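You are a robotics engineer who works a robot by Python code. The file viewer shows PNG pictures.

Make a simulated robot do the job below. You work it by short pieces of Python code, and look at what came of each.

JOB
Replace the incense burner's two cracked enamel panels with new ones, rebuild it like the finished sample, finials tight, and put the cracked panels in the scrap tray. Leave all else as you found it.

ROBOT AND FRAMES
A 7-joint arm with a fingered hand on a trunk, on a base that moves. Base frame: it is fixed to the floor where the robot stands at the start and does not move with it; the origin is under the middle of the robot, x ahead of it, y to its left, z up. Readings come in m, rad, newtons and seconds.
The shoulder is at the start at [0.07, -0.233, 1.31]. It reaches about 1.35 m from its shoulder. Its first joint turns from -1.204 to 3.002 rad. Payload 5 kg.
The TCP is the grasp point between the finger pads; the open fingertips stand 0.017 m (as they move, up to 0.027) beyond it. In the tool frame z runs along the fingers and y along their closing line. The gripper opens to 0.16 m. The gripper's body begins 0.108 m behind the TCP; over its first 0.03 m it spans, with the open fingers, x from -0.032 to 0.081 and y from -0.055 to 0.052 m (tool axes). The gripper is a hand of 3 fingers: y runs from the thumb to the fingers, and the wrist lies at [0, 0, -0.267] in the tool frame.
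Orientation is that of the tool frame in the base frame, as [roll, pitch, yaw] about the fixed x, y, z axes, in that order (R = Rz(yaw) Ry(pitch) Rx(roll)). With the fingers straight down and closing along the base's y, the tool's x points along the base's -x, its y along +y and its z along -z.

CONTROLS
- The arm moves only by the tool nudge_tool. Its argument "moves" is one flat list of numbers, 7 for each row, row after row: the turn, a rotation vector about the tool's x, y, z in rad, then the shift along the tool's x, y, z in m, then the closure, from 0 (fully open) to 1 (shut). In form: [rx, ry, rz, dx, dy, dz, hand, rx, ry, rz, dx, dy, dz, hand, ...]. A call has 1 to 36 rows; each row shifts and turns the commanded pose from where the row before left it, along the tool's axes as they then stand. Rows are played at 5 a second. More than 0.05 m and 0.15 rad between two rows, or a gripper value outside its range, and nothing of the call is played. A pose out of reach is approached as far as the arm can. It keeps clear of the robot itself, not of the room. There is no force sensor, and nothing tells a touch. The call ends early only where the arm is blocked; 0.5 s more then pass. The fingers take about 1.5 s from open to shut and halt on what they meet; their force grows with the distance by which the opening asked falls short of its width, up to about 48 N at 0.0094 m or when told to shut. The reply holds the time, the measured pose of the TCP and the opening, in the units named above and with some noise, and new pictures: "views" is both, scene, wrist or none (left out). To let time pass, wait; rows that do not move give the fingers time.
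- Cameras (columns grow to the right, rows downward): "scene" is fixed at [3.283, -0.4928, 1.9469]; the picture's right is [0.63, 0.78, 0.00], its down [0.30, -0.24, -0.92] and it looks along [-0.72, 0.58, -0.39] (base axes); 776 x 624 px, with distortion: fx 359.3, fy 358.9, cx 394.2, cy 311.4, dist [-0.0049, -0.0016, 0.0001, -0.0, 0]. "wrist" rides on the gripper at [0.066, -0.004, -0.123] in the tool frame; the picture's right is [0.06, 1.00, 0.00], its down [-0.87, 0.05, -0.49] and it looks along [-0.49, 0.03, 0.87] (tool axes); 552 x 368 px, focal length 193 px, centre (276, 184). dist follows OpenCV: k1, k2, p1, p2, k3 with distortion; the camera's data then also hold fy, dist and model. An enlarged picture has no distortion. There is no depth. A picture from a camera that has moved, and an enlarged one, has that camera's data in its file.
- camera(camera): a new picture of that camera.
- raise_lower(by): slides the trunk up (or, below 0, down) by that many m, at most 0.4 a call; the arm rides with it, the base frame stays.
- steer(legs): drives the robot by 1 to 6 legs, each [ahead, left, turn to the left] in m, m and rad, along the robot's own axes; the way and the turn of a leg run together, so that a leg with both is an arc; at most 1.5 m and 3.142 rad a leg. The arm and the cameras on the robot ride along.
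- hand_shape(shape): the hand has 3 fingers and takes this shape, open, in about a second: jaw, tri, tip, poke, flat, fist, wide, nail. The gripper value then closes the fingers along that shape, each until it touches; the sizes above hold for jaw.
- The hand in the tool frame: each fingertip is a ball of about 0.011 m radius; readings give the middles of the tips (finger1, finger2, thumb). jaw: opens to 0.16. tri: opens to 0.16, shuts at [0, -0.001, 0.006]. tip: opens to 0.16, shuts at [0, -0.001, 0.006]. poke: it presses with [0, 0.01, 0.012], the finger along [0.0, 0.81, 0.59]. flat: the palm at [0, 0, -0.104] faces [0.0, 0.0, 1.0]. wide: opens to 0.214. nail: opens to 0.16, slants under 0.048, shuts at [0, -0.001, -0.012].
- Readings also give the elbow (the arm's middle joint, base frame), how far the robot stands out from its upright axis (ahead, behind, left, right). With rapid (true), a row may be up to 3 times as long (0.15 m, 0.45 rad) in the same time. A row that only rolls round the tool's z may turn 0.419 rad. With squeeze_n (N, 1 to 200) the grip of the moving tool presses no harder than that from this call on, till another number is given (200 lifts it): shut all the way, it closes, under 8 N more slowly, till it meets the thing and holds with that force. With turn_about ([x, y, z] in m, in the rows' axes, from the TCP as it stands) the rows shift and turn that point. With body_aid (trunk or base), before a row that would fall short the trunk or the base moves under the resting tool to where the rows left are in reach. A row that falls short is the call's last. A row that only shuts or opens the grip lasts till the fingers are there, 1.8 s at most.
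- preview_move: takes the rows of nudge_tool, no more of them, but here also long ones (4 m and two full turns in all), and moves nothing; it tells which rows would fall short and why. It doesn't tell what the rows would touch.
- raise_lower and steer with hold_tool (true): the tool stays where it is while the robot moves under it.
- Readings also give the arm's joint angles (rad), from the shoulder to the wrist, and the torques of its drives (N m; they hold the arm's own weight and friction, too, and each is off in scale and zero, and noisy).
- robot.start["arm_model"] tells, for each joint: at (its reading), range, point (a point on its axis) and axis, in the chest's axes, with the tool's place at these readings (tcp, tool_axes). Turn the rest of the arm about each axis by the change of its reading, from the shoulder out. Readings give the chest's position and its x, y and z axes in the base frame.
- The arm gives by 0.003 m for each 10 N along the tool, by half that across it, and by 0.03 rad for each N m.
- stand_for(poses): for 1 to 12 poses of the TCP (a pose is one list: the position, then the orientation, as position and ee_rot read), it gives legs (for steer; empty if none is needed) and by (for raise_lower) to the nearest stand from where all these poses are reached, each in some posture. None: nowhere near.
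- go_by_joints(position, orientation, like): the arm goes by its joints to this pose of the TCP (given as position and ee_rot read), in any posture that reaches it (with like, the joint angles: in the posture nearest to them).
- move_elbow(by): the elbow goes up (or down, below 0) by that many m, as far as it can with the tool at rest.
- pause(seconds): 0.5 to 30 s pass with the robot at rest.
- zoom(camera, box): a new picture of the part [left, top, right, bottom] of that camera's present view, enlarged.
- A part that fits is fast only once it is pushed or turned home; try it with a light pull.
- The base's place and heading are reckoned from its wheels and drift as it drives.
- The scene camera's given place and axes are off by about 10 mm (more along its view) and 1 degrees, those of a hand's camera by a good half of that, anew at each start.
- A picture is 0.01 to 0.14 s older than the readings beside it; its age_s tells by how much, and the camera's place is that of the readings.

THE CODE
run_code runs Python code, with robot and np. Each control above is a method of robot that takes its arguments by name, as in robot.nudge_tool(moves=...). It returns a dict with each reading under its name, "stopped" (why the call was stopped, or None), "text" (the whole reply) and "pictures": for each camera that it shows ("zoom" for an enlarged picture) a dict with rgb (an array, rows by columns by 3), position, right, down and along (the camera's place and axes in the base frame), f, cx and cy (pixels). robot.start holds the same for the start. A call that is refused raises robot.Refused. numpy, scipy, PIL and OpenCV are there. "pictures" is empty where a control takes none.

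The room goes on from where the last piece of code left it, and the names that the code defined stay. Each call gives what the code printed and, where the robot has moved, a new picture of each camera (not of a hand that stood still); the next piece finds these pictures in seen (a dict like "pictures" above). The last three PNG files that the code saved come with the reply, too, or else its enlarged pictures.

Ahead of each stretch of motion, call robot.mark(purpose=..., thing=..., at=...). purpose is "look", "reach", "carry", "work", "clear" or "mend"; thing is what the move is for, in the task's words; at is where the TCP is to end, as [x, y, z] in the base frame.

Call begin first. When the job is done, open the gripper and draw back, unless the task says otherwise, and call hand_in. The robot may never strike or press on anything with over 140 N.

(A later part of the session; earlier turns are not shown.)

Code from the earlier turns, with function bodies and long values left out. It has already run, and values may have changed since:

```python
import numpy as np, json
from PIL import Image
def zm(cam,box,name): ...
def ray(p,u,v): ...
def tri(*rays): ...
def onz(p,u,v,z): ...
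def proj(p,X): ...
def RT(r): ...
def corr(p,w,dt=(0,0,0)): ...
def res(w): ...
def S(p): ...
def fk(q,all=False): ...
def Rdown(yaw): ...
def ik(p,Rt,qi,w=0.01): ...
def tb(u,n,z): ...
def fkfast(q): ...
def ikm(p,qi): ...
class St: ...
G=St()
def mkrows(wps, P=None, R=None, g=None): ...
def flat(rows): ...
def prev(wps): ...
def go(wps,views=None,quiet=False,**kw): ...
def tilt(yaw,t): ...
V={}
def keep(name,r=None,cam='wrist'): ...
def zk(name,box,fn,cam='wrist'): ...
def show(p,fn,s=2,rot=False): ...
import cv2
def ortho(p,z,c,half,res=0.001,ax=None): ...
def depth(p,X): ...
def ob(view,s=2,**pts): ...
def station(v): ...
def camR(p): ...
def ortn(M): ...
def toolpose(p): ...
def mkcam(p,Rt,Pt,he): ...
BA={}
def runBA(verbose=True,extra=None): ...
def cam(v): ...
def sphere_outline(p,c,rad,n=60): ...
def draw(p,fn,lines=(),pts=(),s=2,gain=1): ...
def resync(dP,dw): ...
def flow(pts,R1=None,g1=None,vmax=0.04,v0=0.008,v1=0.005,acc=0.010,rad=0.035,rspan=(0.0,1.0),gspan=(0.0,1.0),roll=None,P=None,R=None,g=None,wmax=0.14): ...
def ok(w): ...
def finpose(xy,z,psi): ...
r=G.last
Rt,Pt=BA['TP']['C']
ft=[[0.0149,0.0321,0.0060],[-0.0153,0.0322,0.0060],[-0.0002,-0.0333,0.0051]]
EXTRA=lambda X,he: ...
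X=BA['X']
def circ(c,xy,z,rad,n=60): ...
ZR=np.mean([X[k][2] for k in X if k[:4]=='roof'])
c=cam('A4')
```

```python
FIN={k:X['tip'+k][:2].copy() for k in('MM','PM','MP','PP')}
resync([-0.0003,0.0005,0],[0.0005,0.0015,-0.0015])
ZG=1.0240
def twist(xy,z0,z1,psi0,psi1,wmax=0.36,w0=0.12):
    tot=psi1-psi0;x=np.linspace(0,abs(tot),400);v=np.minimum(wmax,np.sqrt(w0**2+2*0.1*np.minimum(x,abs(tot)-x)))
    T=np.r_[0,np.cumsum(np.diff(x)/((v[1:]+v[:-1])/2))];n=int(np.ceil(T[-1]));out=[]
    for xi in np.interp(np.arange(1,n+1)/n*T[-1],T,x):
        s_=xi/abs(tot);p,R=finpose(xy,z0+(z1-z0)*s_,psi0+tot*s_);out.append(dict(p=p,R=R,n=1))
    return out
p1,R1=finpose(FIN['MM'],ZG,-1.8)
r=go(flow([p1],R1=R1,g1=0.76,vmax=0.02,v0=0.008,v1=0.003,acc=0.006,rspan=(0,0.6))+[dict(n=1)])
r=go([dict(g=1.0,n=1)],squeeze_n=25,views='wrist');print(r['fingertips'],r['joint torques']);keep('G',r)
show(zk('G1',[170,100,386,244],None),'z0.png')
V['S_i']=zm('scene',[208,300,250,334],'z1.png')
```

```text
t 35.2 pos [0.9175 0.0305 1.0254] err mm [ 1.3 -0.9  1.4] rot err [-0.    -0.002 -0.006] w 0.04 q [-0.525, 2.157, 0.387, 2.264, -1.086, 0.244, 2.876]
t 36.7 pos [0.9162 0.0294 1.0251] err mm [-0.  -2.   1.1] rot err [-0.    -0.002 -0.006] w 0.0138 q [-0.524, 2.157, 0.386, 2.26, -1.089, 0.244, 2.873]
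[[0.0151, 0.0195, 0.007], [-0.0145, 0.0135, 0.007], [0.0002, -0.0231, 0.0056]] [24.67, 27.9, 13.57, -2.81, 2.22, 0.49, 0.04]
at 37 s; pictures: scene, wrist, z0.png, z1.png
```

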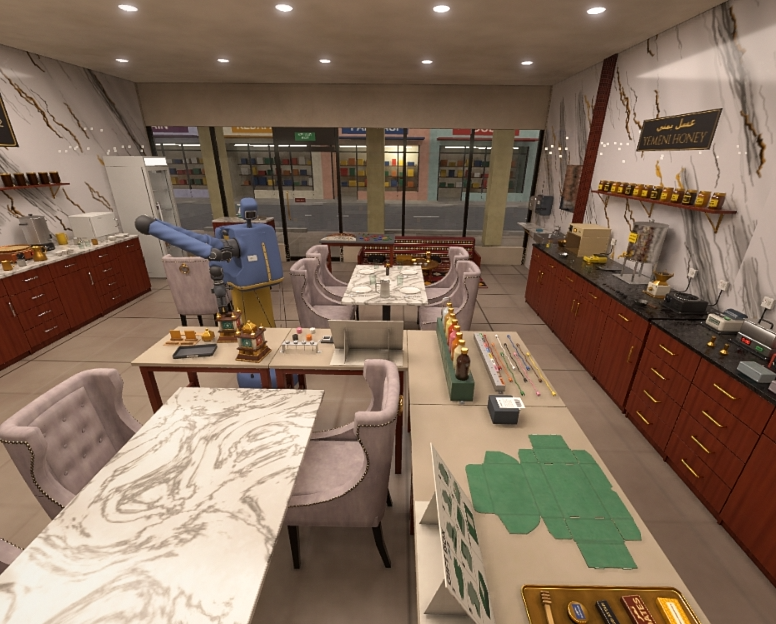

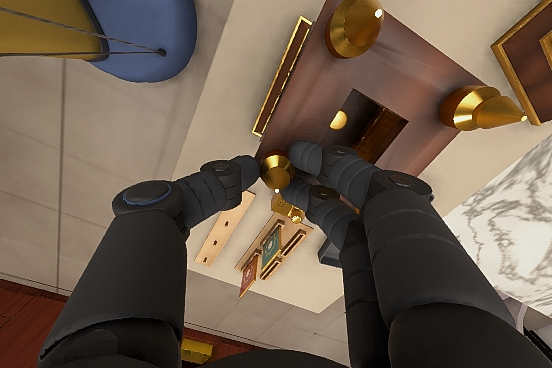

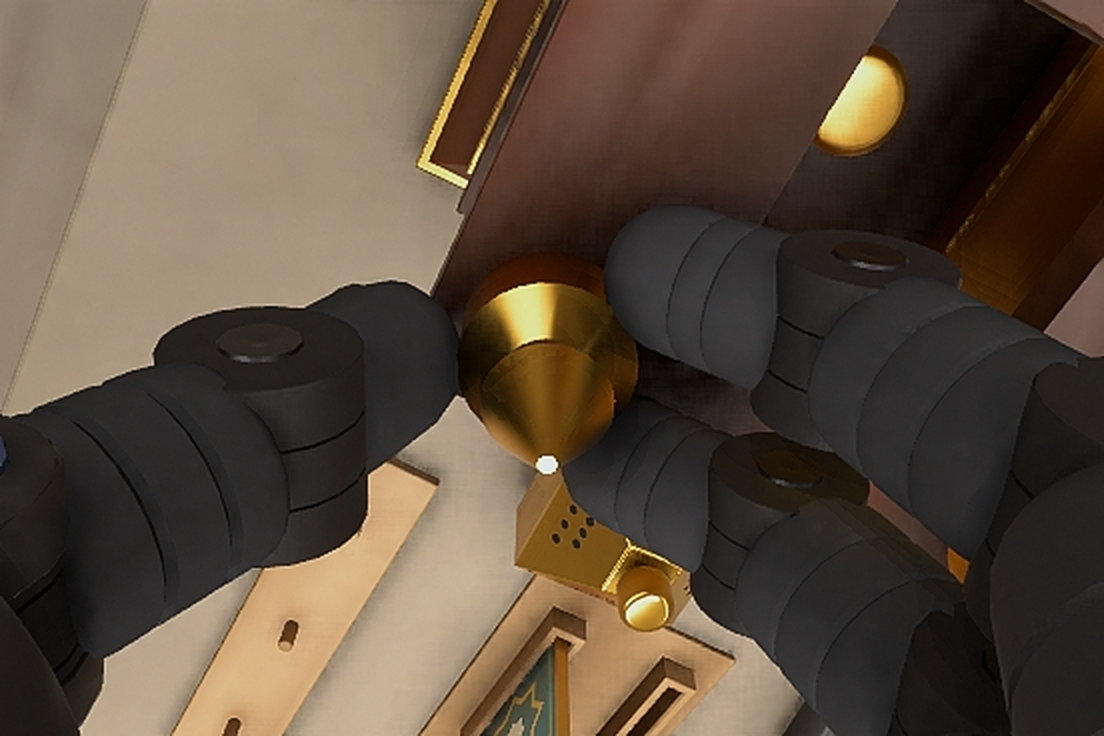

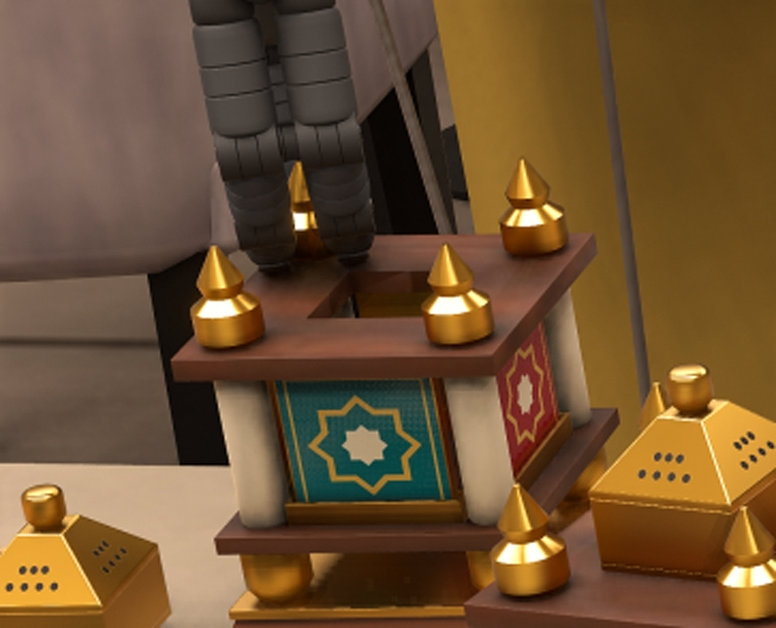

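```python
def circum(ft):
    a=np.array(ft)[:,:2];A=2*(a[1:]-a[0]);b=(a[1:]**2).sum(1)-(a[0]**2).sum();c=np.linalg.solve(A,b);return c,np.linalg.norm(a[0]-c)
print(circum(r['fingertips']))
def toolcam(p): return mkcam(p,np.eye(3),np.zeros(3),BA['he'])
tc=toolcam(V['G1'])
for zt in(-0.0225,-0.0235,-0.0245): print(onz(tc,546.5/2,464/2,zt))
show(zk('G2',[300,0,552,168],None),'z0.png')
ob('G1',tipMM=(546.5,464),pbD=(437,484),peg2=(286,643),rkD=(733,659))
c=cam('G2');print([ (k,proj(c,X[k])*2) for k in('tipMP','tipPP','roofMP')])
```

```text
(array([ 0.0037, -0.0004]), np.float64(0.022943935982769285))
[ 0.0009  0.0009 -0.0225]
[ 0.0016  0.0008 -0.0235]
[ 0.0022  0.0008 -0.0245]
[('tipMP', array([348.3475,  54.074 ])), ('tipPP', array([986.276 , 515.4219])), ('roofMP', array([ 171.3801, -103.8904]))]
at 37 s; pictures: z0.png
```

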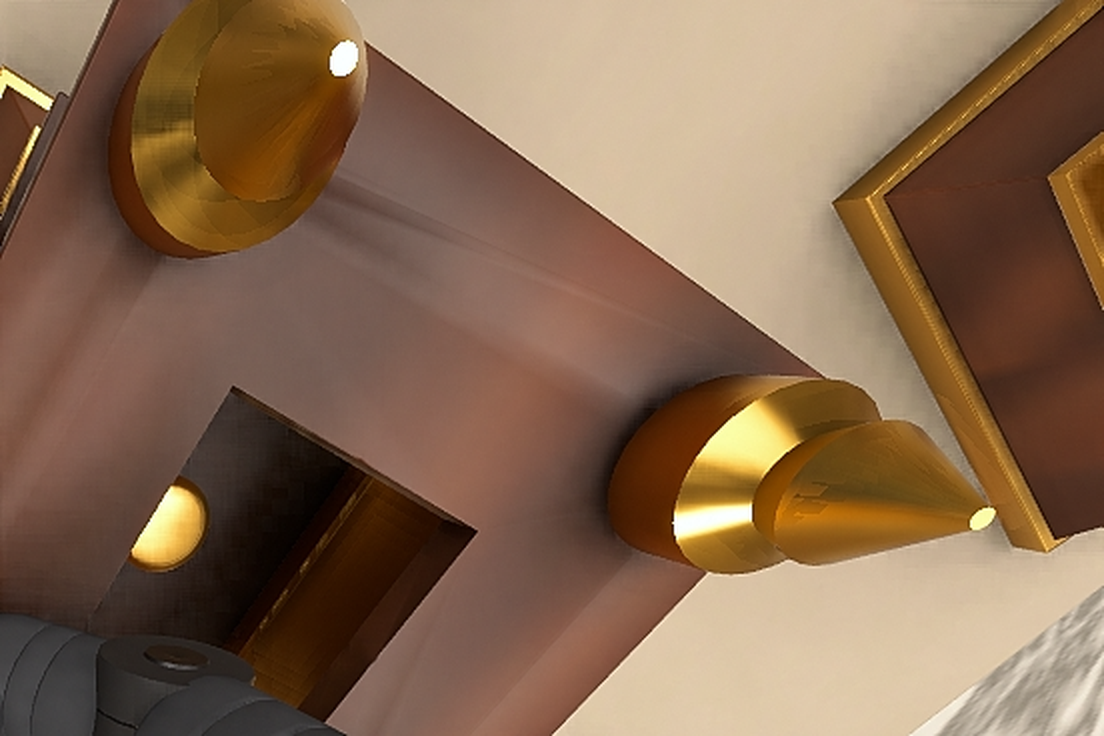

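```python
ob('G2',tipMP=(343.5,58),tipPP=(982,518))
runBA(False,EXTRA);X=BA['X'];print(BA['he'],BA['d']['G'])
Rt,Pt=BA['TP']['G'];print(Pt,Rt.T@(X['tipMM']-Pt),Rt[:,2],G.P,X['tipMM'])
c=cam('G1')
draw(c,'z0.png',[circ(c,X['tipMM'],ZR+0.0035,0.013),circ(c,X['tipMM'],ZR+0.0167,0.013)]+[sphere_outline(c,Pt+Rt@np.array(t),0.011) for t in r['fingertips']],[proj(c,X['tipMM'])],gain=1.5)
```

```text
[ 0.0046 -0.0043 -0.0021 -0.003   0.0009  0.     -0.0013] [-0.0025  0.0013 -0.      0.0003  0.0001  0.0002]
[0.9168 0.0299 1.0255] [ 0.0012  0.001  -0.0227] [-0.0006 -0.0018 -1.    ] [0.9162 0.0314 1.024 ] [0.9181 0.0309 1.0482]
at 37 s; pictures: z0.png
```

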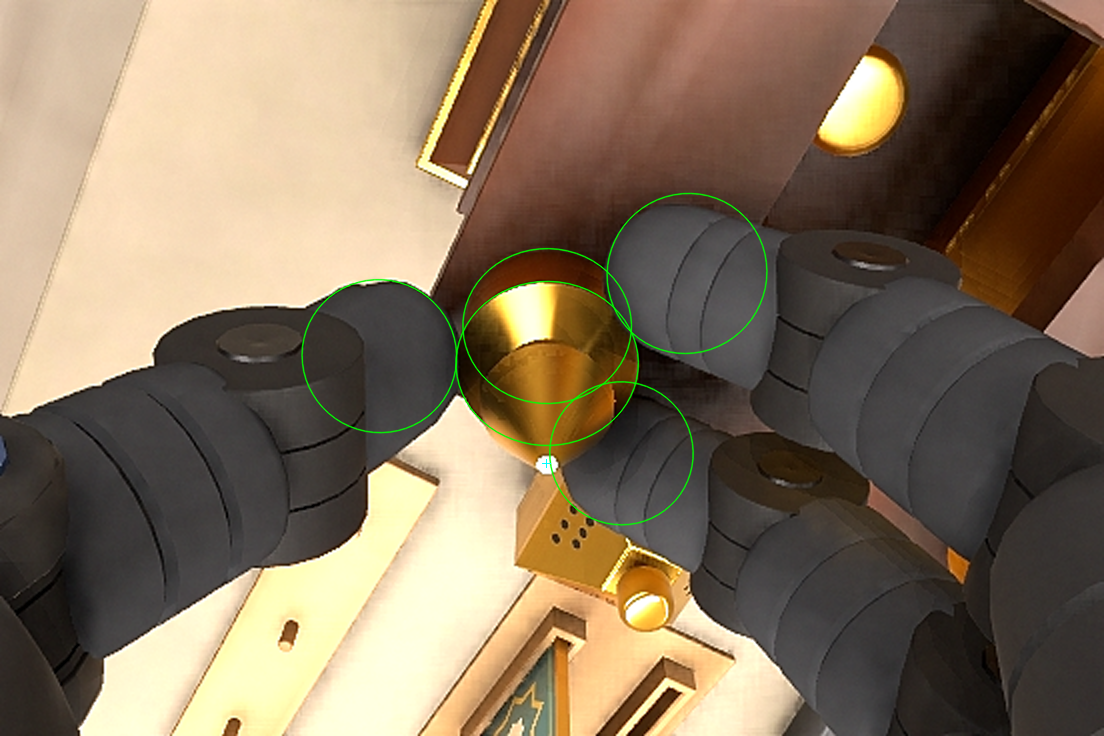

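```python
OFF=np.array([0.0012,0.0010,0])
def finpose(xy,z,psi,off=None):
    R=Rdown(psi);return np.array([xy[0],xy[1],z])-R@(OFF if off is None else off),R
FIN={k:X['tip'+k][:2].copy() for k in('MM','PM','MP','PP')}
robot.mark(purpose='work',thing='finial',at=[*FIN['MM'],1.025])
w=twist(FIN['MM'],ZG,ZG+0.0005,-1.8,-0.4)
r=go(w,views='wrist',rapid=True);print(r['fingertips'],r['joint torques']);keep('H',r)
V['S_j']=zm('scene',[208,300,250,334],'z1.png')
```

```text
t 38.4 pos [0.9193 0.0286 1.0241] err mm [ 0.5 -0.9 -0.4] rot err [0.004 0.    0.002] w 0.011 q [-0.501, 2.196, 0.328, 2.257, -1.028, 0.253, 1.468]
[[0.0149, 0.0165, 0.0059], [-0.0149, 0.0066, 0.0042], [0.0001, -0.0179, 0.0037]] [25.77, 25.62, 12.2, -2.99, -0.37, 0.57, 0.17]
at 38 s; pictures: scene, wrist, z1.png
```

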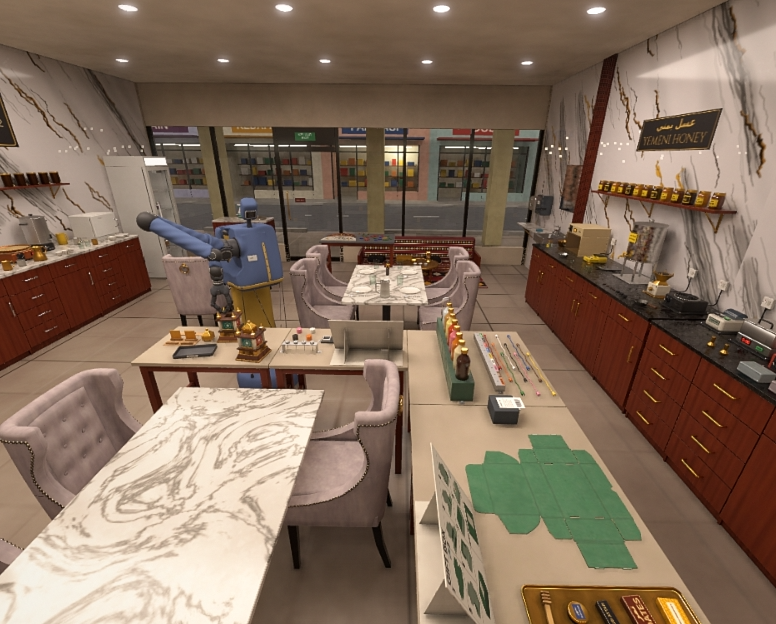

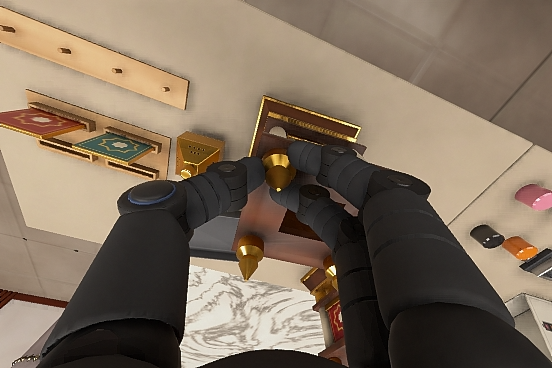

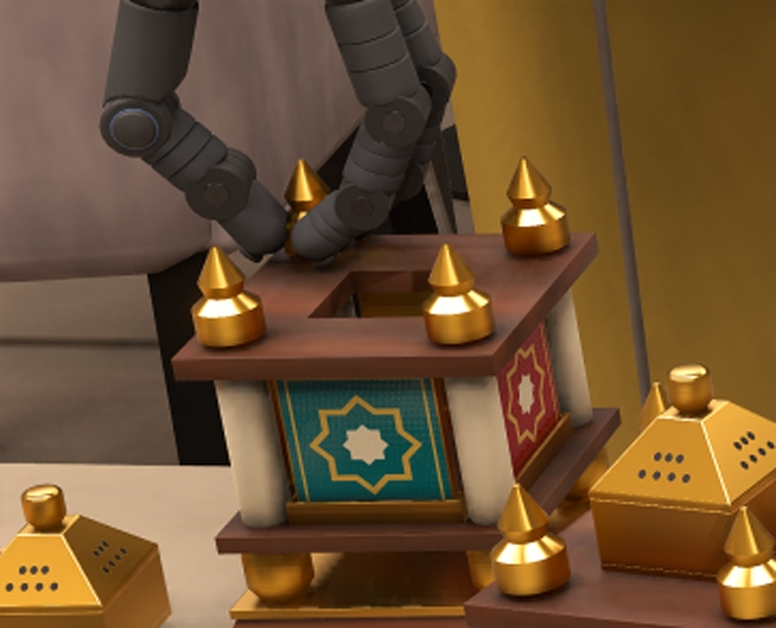

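```python
p=zk('H1',[206,120,356,220],None);c=cam('H1');Rt,Pt=c['tool']
draw(c,'z0.png',[circ(c,X['tipMM'],ZR+0.0035,0.013),circ(c,X['tipMM'],ZR+0.0167,0.013)]+[sphere_outline(c,Pt+Rt@np.array(t),0.011) for t in r['fingertips']],[proj(c,X['tipMM'])],gain=1.6)
p=zk('H2',[140,70,470,290],None);c=cam('H2')
draw(c,'z1.png',[],[proj(c,X[k]) for k in X],gain=1.3)
V['S_k']=zm('scene',[210,304,232,322],'z2.png')
print(Pt,circum(r['fingertips']))
```

```text
[0.9191 0.0287 1.0244] (array([0.0035, 0.001 ]), np.float64(0.019224585826922557))
at 38 s; pictures: z0.png, z1.png, z2.png
```

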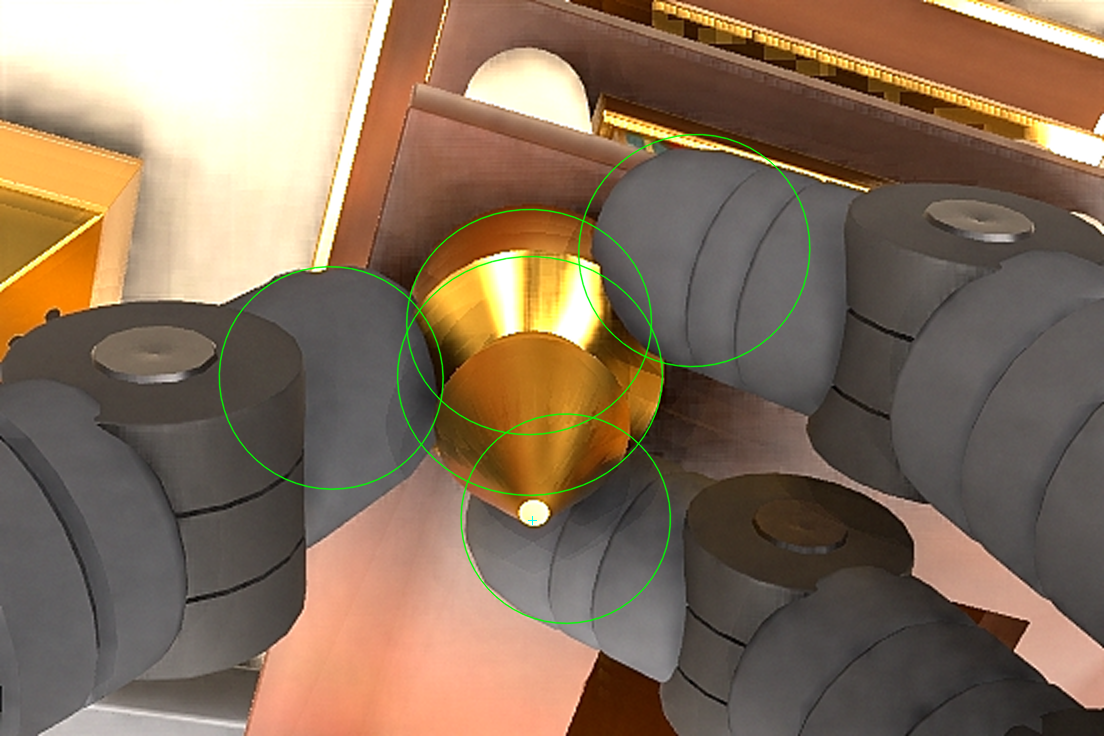

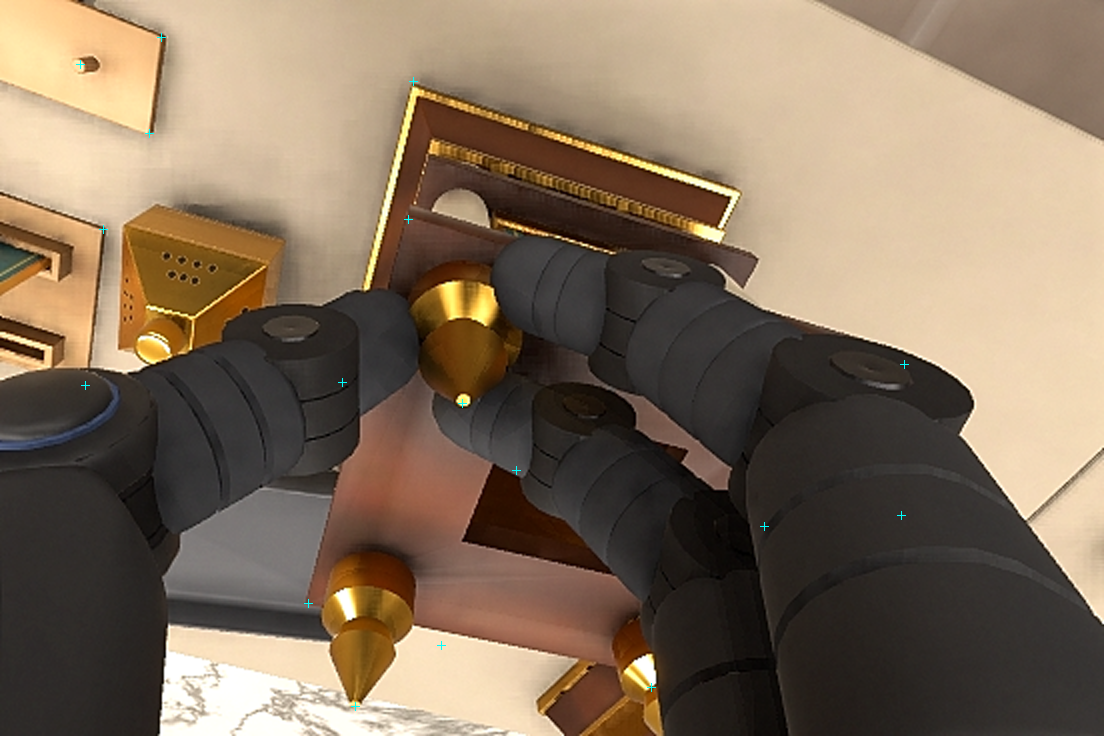

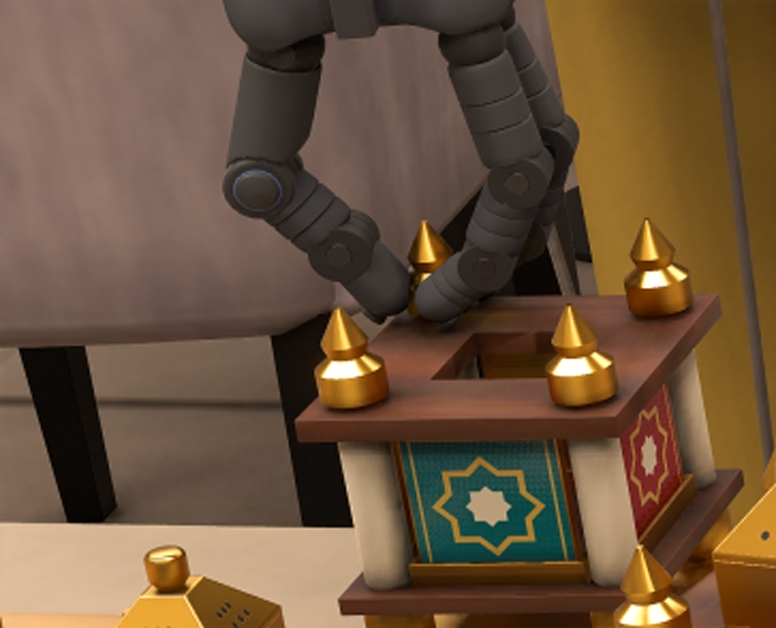

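```python
r=go([dict(n=4)],squeeze_n=10,views='wrist');print(r['fingertips'],r['joint torques'],circum(r['fingertips']));keep('I',r)
p=zk('I1',[206,120,356,220],None);show(p,'z0.png')
V['S_l']=zm('scene',[208,300,250,334],'z1.png')
def flowshift(a,b,box):
    x0,y0,x1,y1=box;A=cv2.cvtColor(a['rgb'],cv2.COLOR_RGB2GRAY).astype(np.float32);B=cv2.cvtColor(b['rgb'],cv2.COLOR_RGB2GRAY).astype(np.float32)
    m=12;res=cv2.matchTemplate(B[y0-m:y1+m,x0-m:x1+m],A[y0:y1,x0:x1],cv2.TM_CCOEFF_NORMED);j,i=np.unravel_index(res.argmax(),res.shape)
    if 0<i<2*m and 0<j<2*m:
        f=lambda l,c,r_:0.5*(l-r_)/(l-2*c+r_)
        return round(i-m+f(*res[j,i-1:i+2]),2),round(j-m+f(*res[j-1:j+2,i]),2),round(float(res.max()),2)
for nm,box in dict(tipMP=(495,150,560,255),tipPM=(185,240,265,350),star=(310,390,430,500),foot=(235,545,320,615),deckR=(575,400,630,450),sample=(600,370,760,560),lid=(15,480,170,610)).items():
    print(nm,flowshift(V['S_i'],V['S_j'],box),flowshift(V['S_i'],V['S_l'],box))
```

```text
t 39.5 pos [0.9193 0.0287 1.0245] err mm [ 0.5 -0.8  0. ] rot err [0.004 0.    0.002] w 0.0105 q [-0.501, 2.196, 0.328, 2.257, -1.028, 0.255, 1.47]
[[0.0145, 0.0178, 0.0057], [-0.0149, 0.0066, 0.0042], [-0.0006, -0.0186, 0.0059]] [23.41, 26.59, 11.87, -1.84, -0.5, 0.46, 0.03] (array([0.0042, 0.0008]), np.float64(0.019934222482387572))
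tipMP (np.float64(1.93), np.float64(-0.02), 0.92) (np.float64(1.92), np.float64(-0.03), 0.92)
tipPM (np.float64(1.05), np.float64(-0.62), 0.98) (np.float64(1.03), np.float64(-0.6), 0.98)
star (np.float64(0.93), np.float64(-0.4), 0.99) (np.float64(0.92), np.float64(-0.4), 0.99)
foot (np.float64(0.86), np.float64(-0.62), 0.99) (np.float64(0.86), np.float64(-0.62), 0.99)
deckR (np.float64(0.98), np.float64(-0.24), 0.99) (np.float64(0.98), np.float64(-0.24), 0.99)
sample (np.float64(0.02), np.float64(0.01), 1.0) (np.float64(0.02), np.float64(0.01), 1.0)
lid (np.float64(0.0), np.float64(0.0), 1.0) (np.float64(0.0), np.float64(0.0), 1.0)
at 40 s; pictures: scene, wrist, z0.png, z1.png
```

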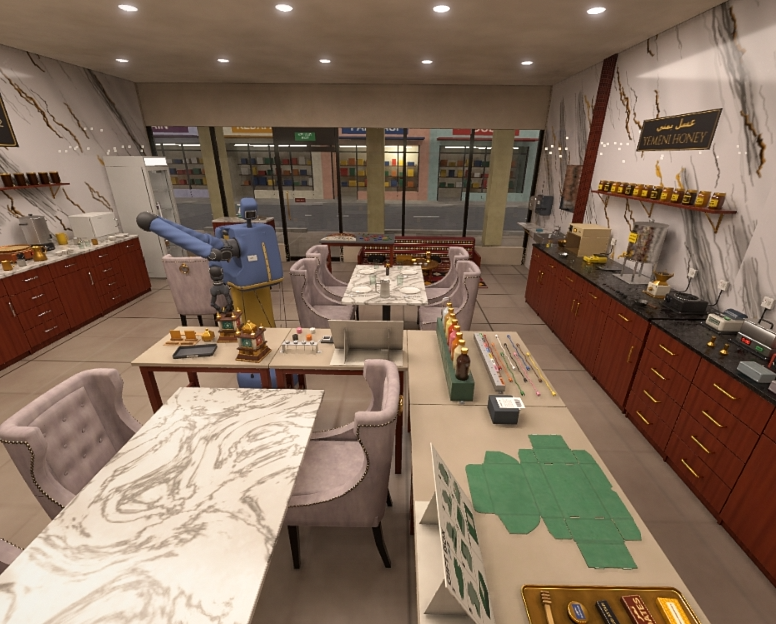

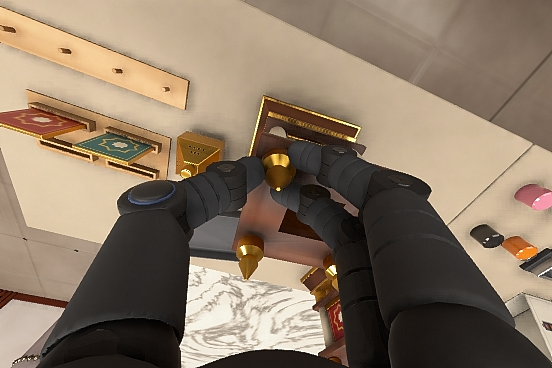

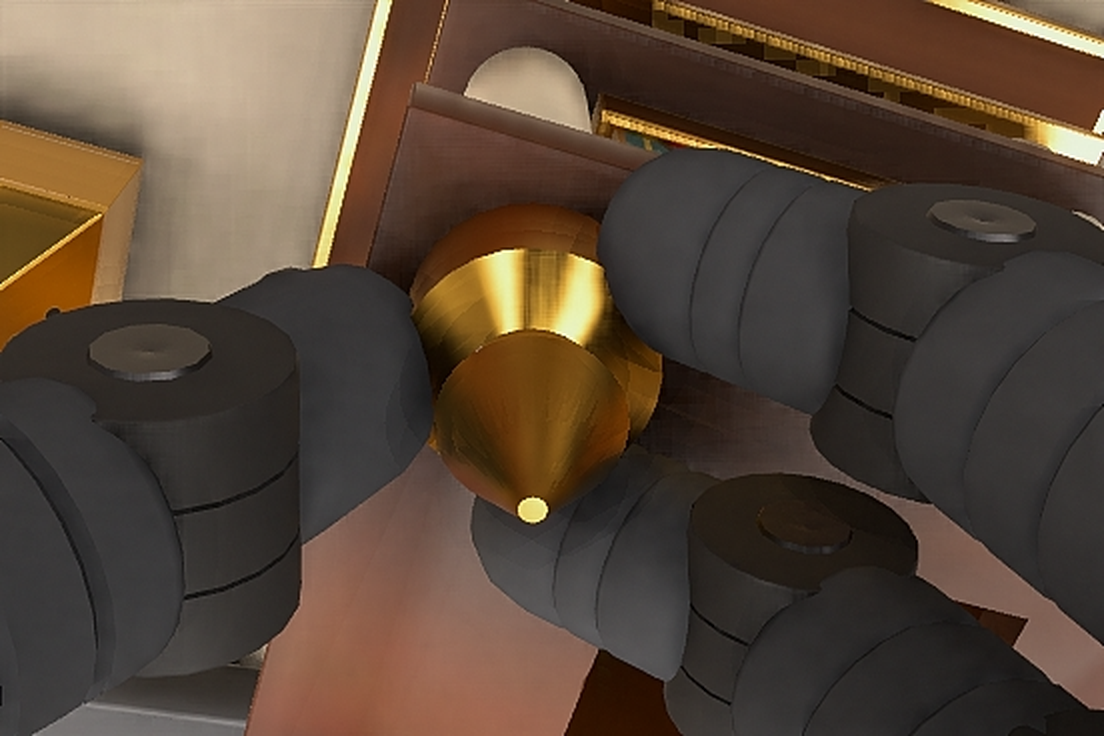

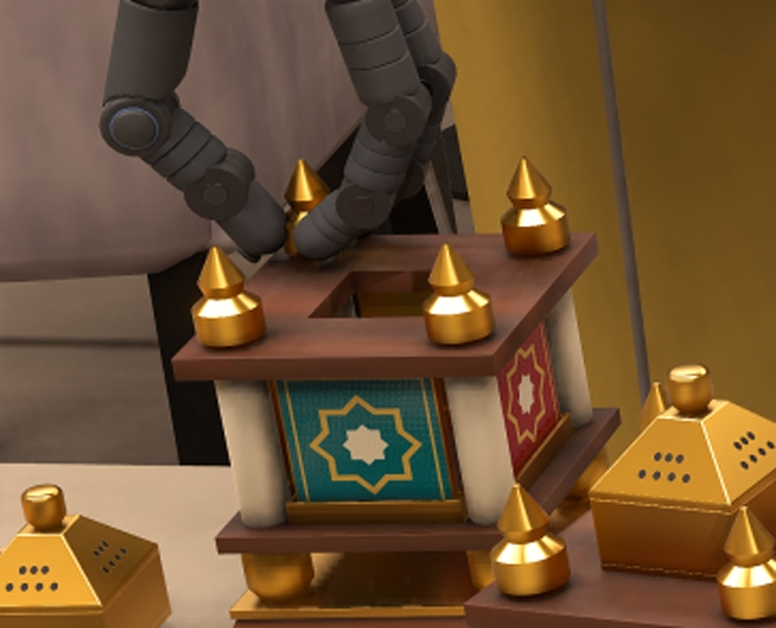

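```python
for k in FIN: FIN[k]=FIN[k]+[0.0002,0.0004]
OFF=np.array([0.002,0.0015,0])
w=twist(FIN['MM'],ZG+0.0005,ZG+0.0013,-0.4,1.9)
r=go(w,views='wrist',rapid=True,squeeze_n=15);print(r['fingertips'],r['joint torques'],circum(r['fingertips']));keep('J',r)
p=zk('J1',[206,120,356,220],None);show(p,'z0.png')
V['S_m']=zm('scene',[208,300,250,334],'z1.png')
BOX=dict(tipMP=(495,150,560,255),tipPM=(185,240,265,350),star=(310,390,430,500),foot=(235,545,320,615),deckR=(575,400,630,450))
for nm,box in BOX.items(): print(nm,flowshift(V['S_i'],V['S_m'],box))
```

```text
t 41.5 pos [0.9179 0.0345 1.0252] err mm [-1.2  0.8 -0.1] rot err [0.003 0.    0.003] w 0.0107 q [-0.463, 2.3, 0.216, 2.264, -0.892, 0.276, -0.801]
[[0.0151, 0.0166, 0.0061], [-0.0149, 0.0066, 0.0042], [-0.0003, -0.0172, 0.0037]] [25.78, 26.77, 9.05, -6.45, -1.5, -1.2, 0.22] (array([0.0035, 0.0015]), np.float64(0.019067074398612605))
tipMP (np.float64(1.85), np.float64(-0.09), 0.98)
tipPM (np.float64(0.98), np.float64(-0.68), 0.98)
star (np.float64(0.91), np.float64(-0.36), 0.99)
foot (np.float64(0.85), np.float64(-0.62), 0.99)
deckR (np.float64(0.96), np.float64(-0.24), 0.99)
at 41 s; pictures: scene, wrist, z0.png, z1.png
```

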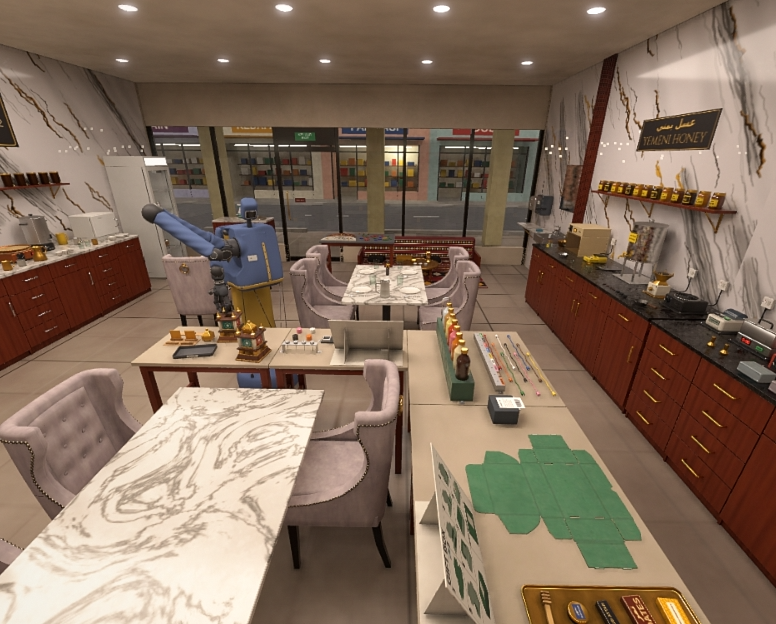

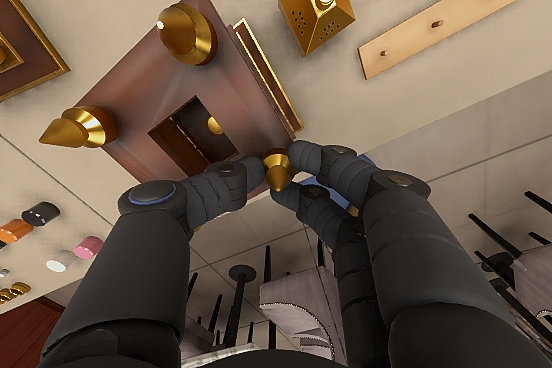

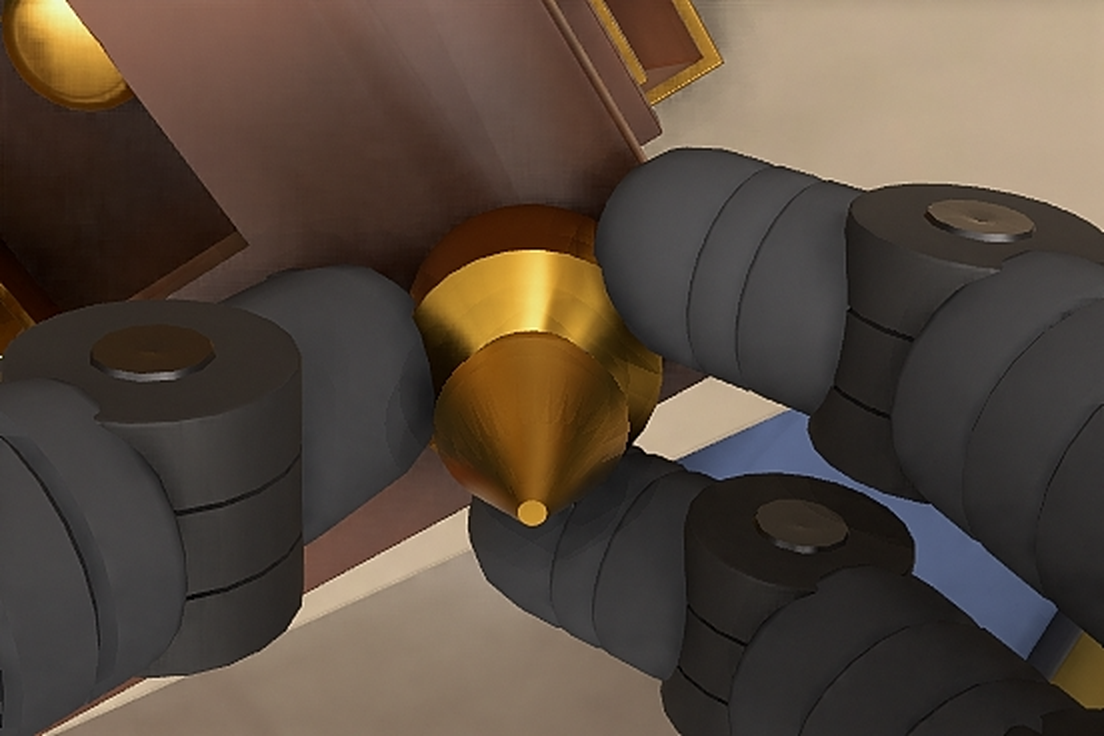

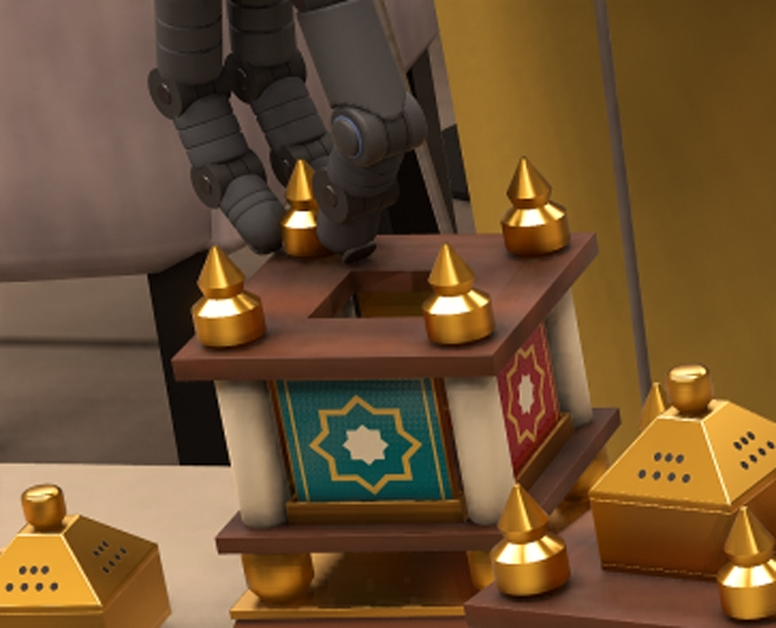

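```python
p1,R1=finpose(FIN['MM'],ZG+0.0035,1.9)
r=go([dict(p=p1,R=R1,n=1),dict(n=2)],views='wrist');print(r['fingertips'],r['joint torques'],circum(r['fingertips']));keep('K',r)
p=zk('K1',[206,120,356,220],None);show(p,'z0.png')
V['S_n']=zm('scene',[208,300,250,334],'z1.png')
BOX['tipMM']=(284,155,314,200)
for nm,box in BOX.items(): print(nm,flowshift(V['S_m'],V['S_n'],box))
```

```text
t 42.1 pos [0.9181 0.0346 1.0256] err mm [-1.   0.9 -1.9] rot err [0.001 0.001 0.003] w 0.0103 q [-0.461, 2.3, 0.218, 2.265, -0.892, 0.274, -0.803]
[[0.0151, 0.0166, 0.0061], [-0.0149, 0.0066, 0.0042], [-0.0003, -0.0172, 0.0037]] [30.47, 28.88, 11.8, -9.01, -1.12, -1.59, 0.38] (array([0.0035, 0.0015]), np.float64(0.019067074398612605))
tipMP (np.float64(0.01), np.float64(0.01), 1.0)
tipPM (np.float64(-0.0), np.float64(-0.01), 1.0)
star (np.float64(-0.01), np.float64(0.0), 1.0)
foot (np.float64(-0.02), np.float64(-0.01), 1.0)
deckR (np.float64(-0.04), np.float64(-0.03), 1.0)
tipMM (np.float64(0.01), np.float64(-0.08), 1.0)
at 42 s; pictures: scene, wrist, z0.png, z1.png
```

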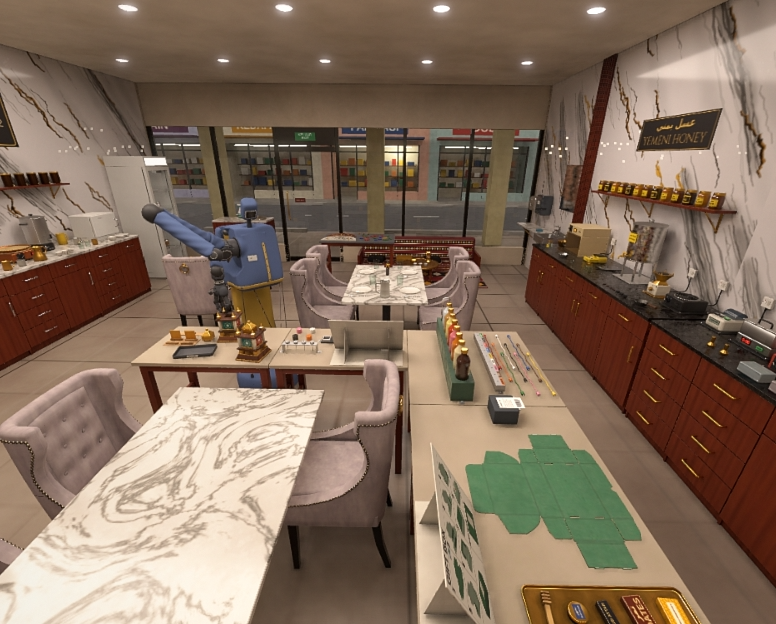

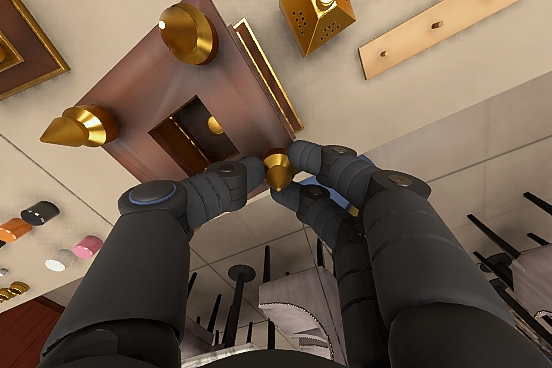

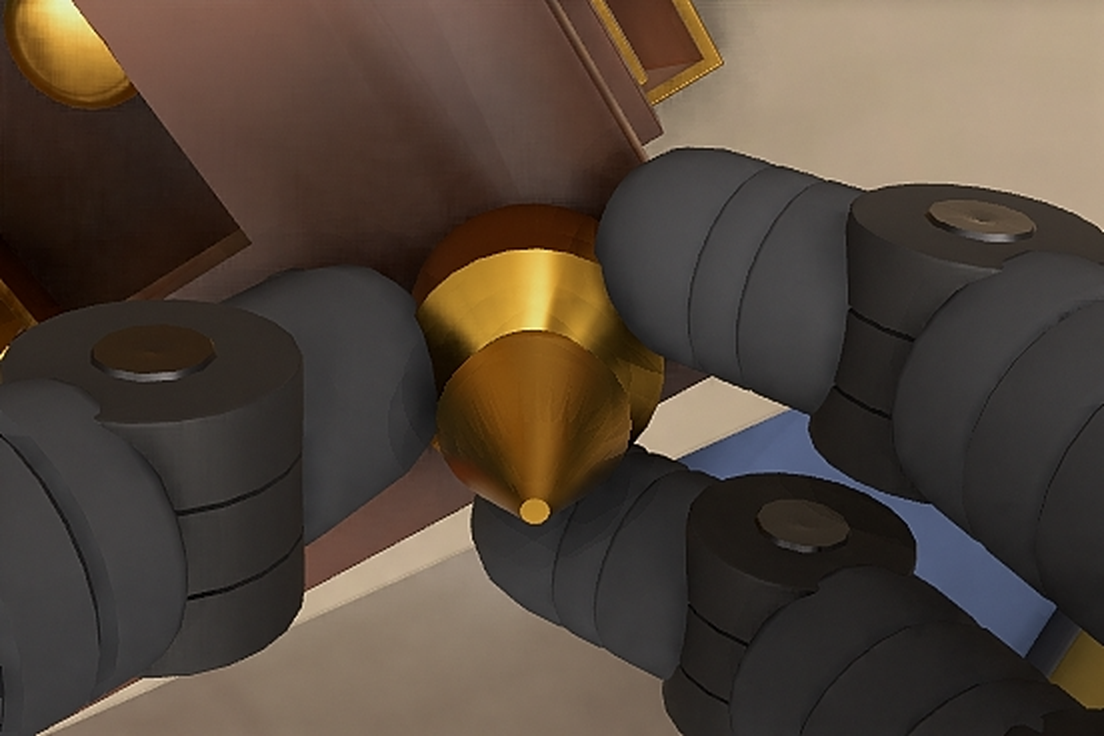

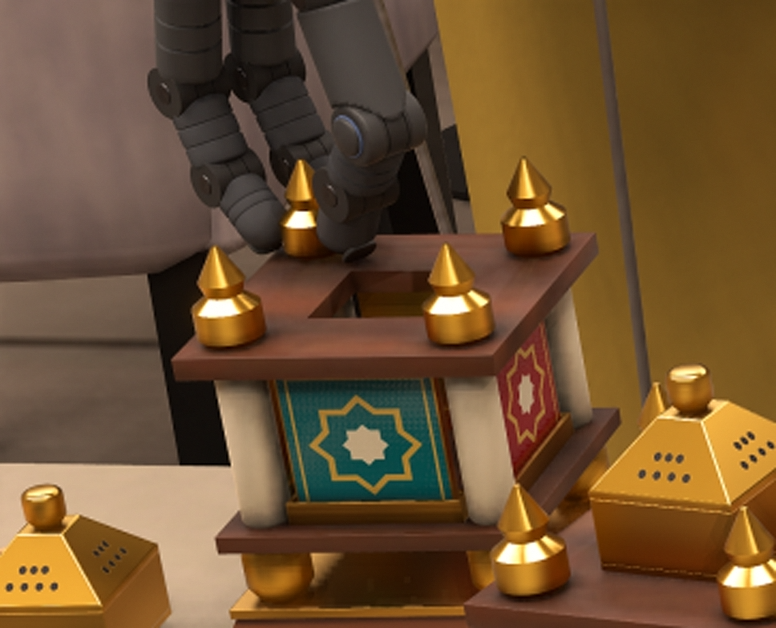

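```python
w=twist(FIN['MM'],ZG+0.002,ZG+0.0026,1.9,3.95)+[dict(n=1)]
r=go(w,views='wrist',rapid=True);print(r['fingertips'],r['joint torques'],circum(r['fingertips']));keep('L',r)
p=zk('L1',[206,120,356,220],None);show(p,'z0.png')
V['S_o']=zm('scene',[208,300,250,334],'z1.png')
for nm,box in BOX.items(): print(nm,flowshift(V['S_m'],V['S_o'],box))
ims=[]
for k,dy in(('S_h',77),('S_m',0),('S_o',0)):
    ims.append(cv2.resize(V[k]['rgb'][145+dy:275+dy,250:360],None,fx=4,fy=4,interpolation=cv2.INTER_CUBIC))
Image.fromarray(np.hstack(ims)).save('z2.png');print(V['S_h']['cy'],V['S_m']['cy'],V['S_h']['cx'],V['S_m']['cx'],V['S_h']['f'],V['S_m']['f'])
```

```text
t 44.1 pos [0.9146 0.0299 1.0239] err mm [-1.2 -1.  -2.7] rot err [0.001 0.005 0.005] w 0.0099 q [-0.44, 2.335, 0.168, 2.271, -0.845, 0.283, -2.852]
[[0.0151, 0.0166, 0.0061], [-0.0147, 0.0057, 0.0052], [-0.0002, -0.0189, 0.0044]] [28.76, 25.93, 12.32, -5.74, 0.44, -0.61, 0.25] (array([0.0042, 0.0003]), np.float64(0.019652782803708444))
tipMP (np.float64(-0.23), np.float64(-0.02), 0.98)
tipPM (np.float64(0.16), np.float64(-0.13), 0.97)
star (np.float64(-0.01), np.float64(0.01), 1.0)
foot (np.float64(-0.06), np.float64(0.13), 0.99)
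deckR (np.float64(-0.02), np.float64(-0.03), 1.0)
tipMM (np.float64(-0.01), np.float64(-9.28), 0.69)
305.2 228.2 2927.5 2927.5 5516.5 5516.5
at 44 s; pictures: scene, wrist, z0.png, z1.png, z2.png
```

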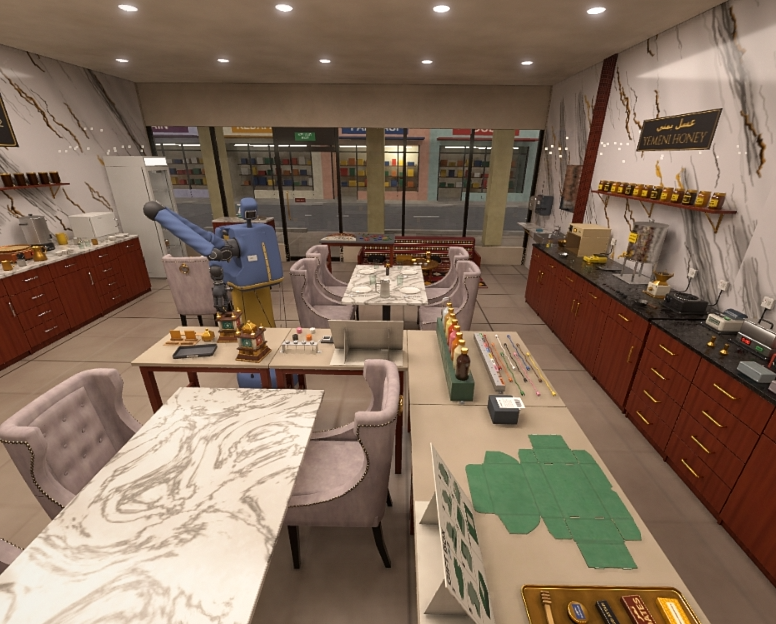

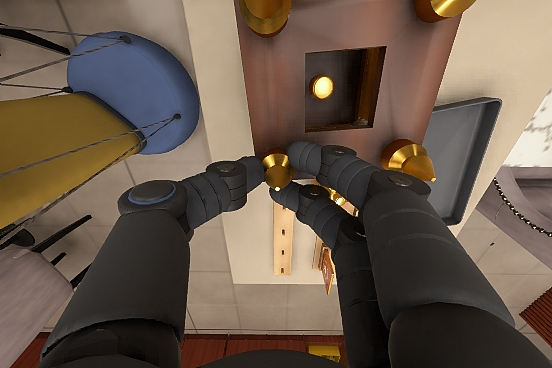

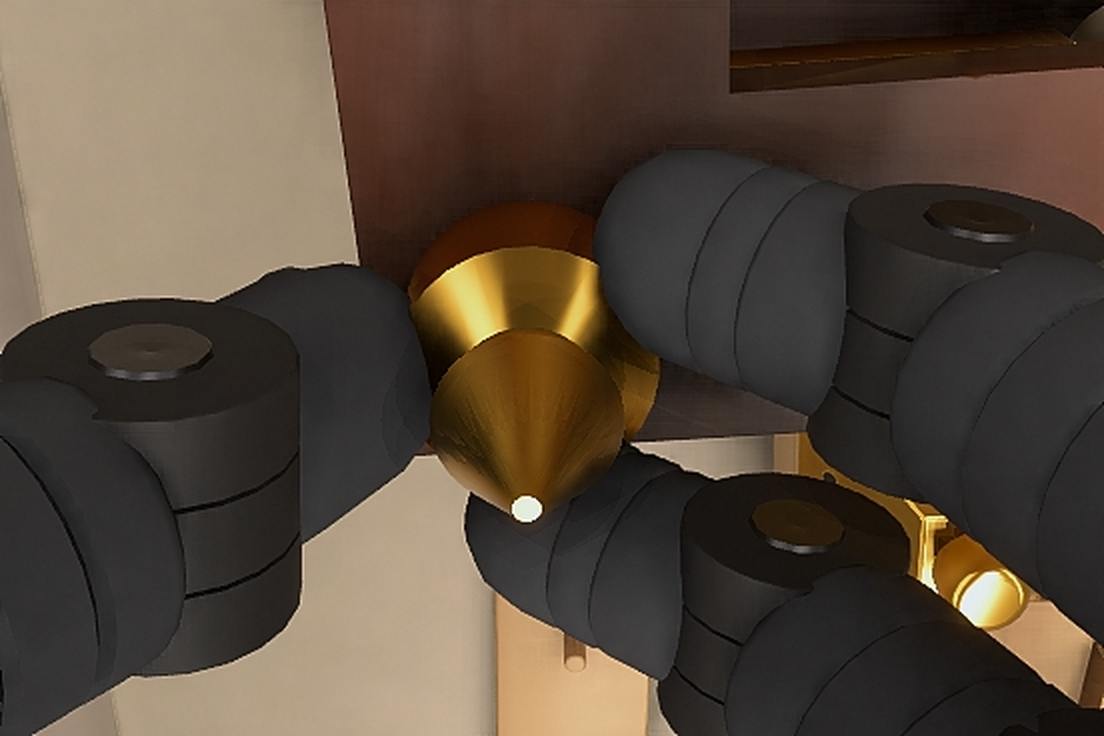

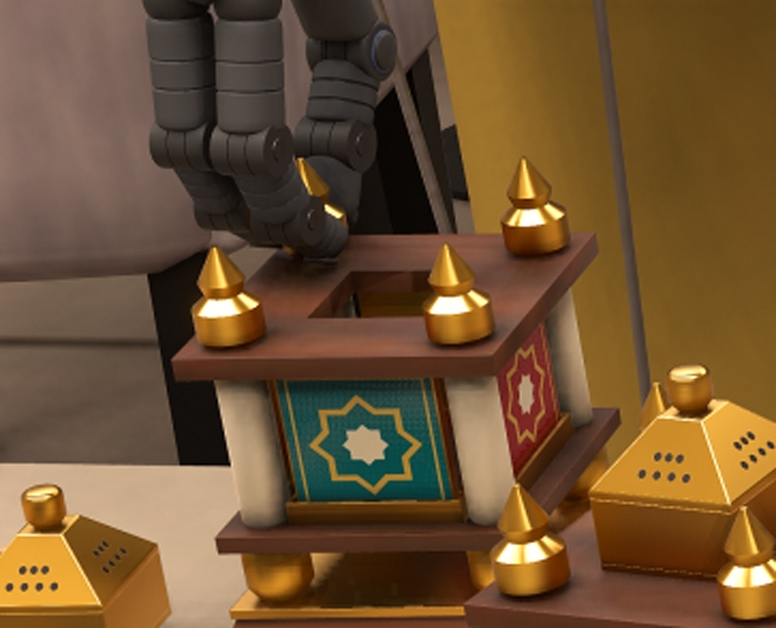

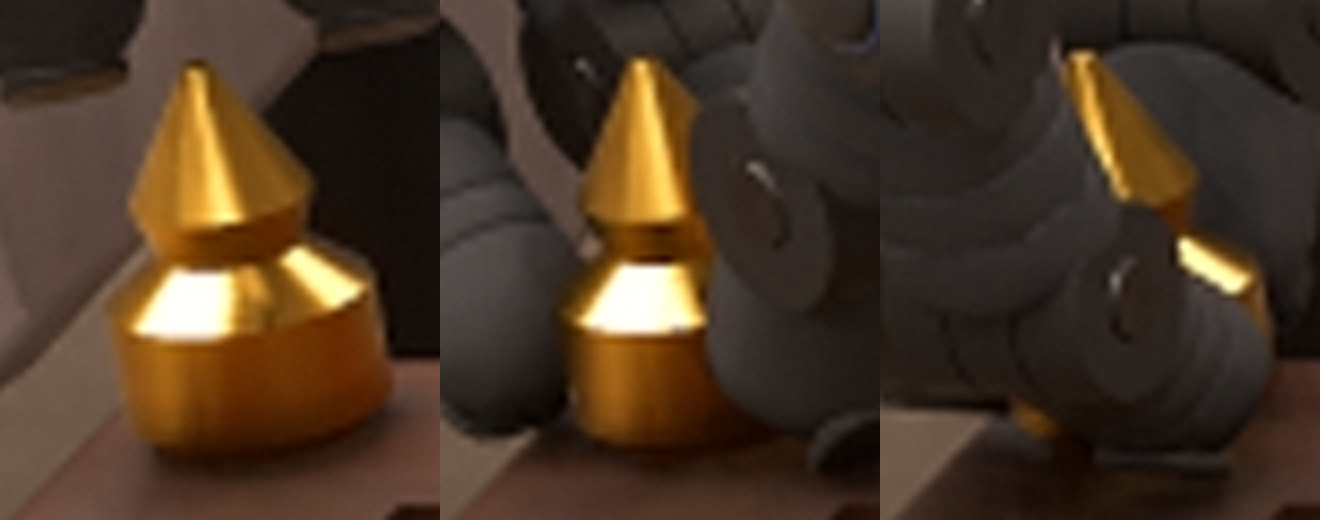

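```python
show(zk('L2',[226,0,502,184],None),'z0.png')
Image.fromarray(np.vstack([cv2.resize(V[k]['rgb'][:200,:400],None,fx=2.5,fy=2.5,interpolation=cv2.INTER_CUBIC) for k in('J','K')])).save('z1.png')
for k in 'GHIJKL':
    p=V[k];print(k,p['position'],p['RT'][1],toolpose(p)[1])
```

```text
G [0.9282 0.0953 1.1486] [0.9162 0.0294 1.0251] [0.9165 0.0298 1.0253]
H [0.8566 0.0502 1.1478] [0.9193 0.0286 1.0241] [0.9191 0.0287 1.0244]
I [0.8567 0.0504 1.1482] [0.9193 0.0287 1.0245] [0.9192 0.0288 1.0248]
J [ 0.9446 -0.0276  1.148 ] [0.9179 0.0345 1.0252] [0.9186 0.0342 1.0252]
K [ 0.9443 -0.027   1.1489] [0.9181 0.0346 1.0256] [0.9185 0.0344 1.0258]
L [0.9586 0.08   1.1483] [0.9146 0.0299 1.0239] [0.915  0.0297 1.0247]
at 44 s; pictures: z0.png, z1.png
```

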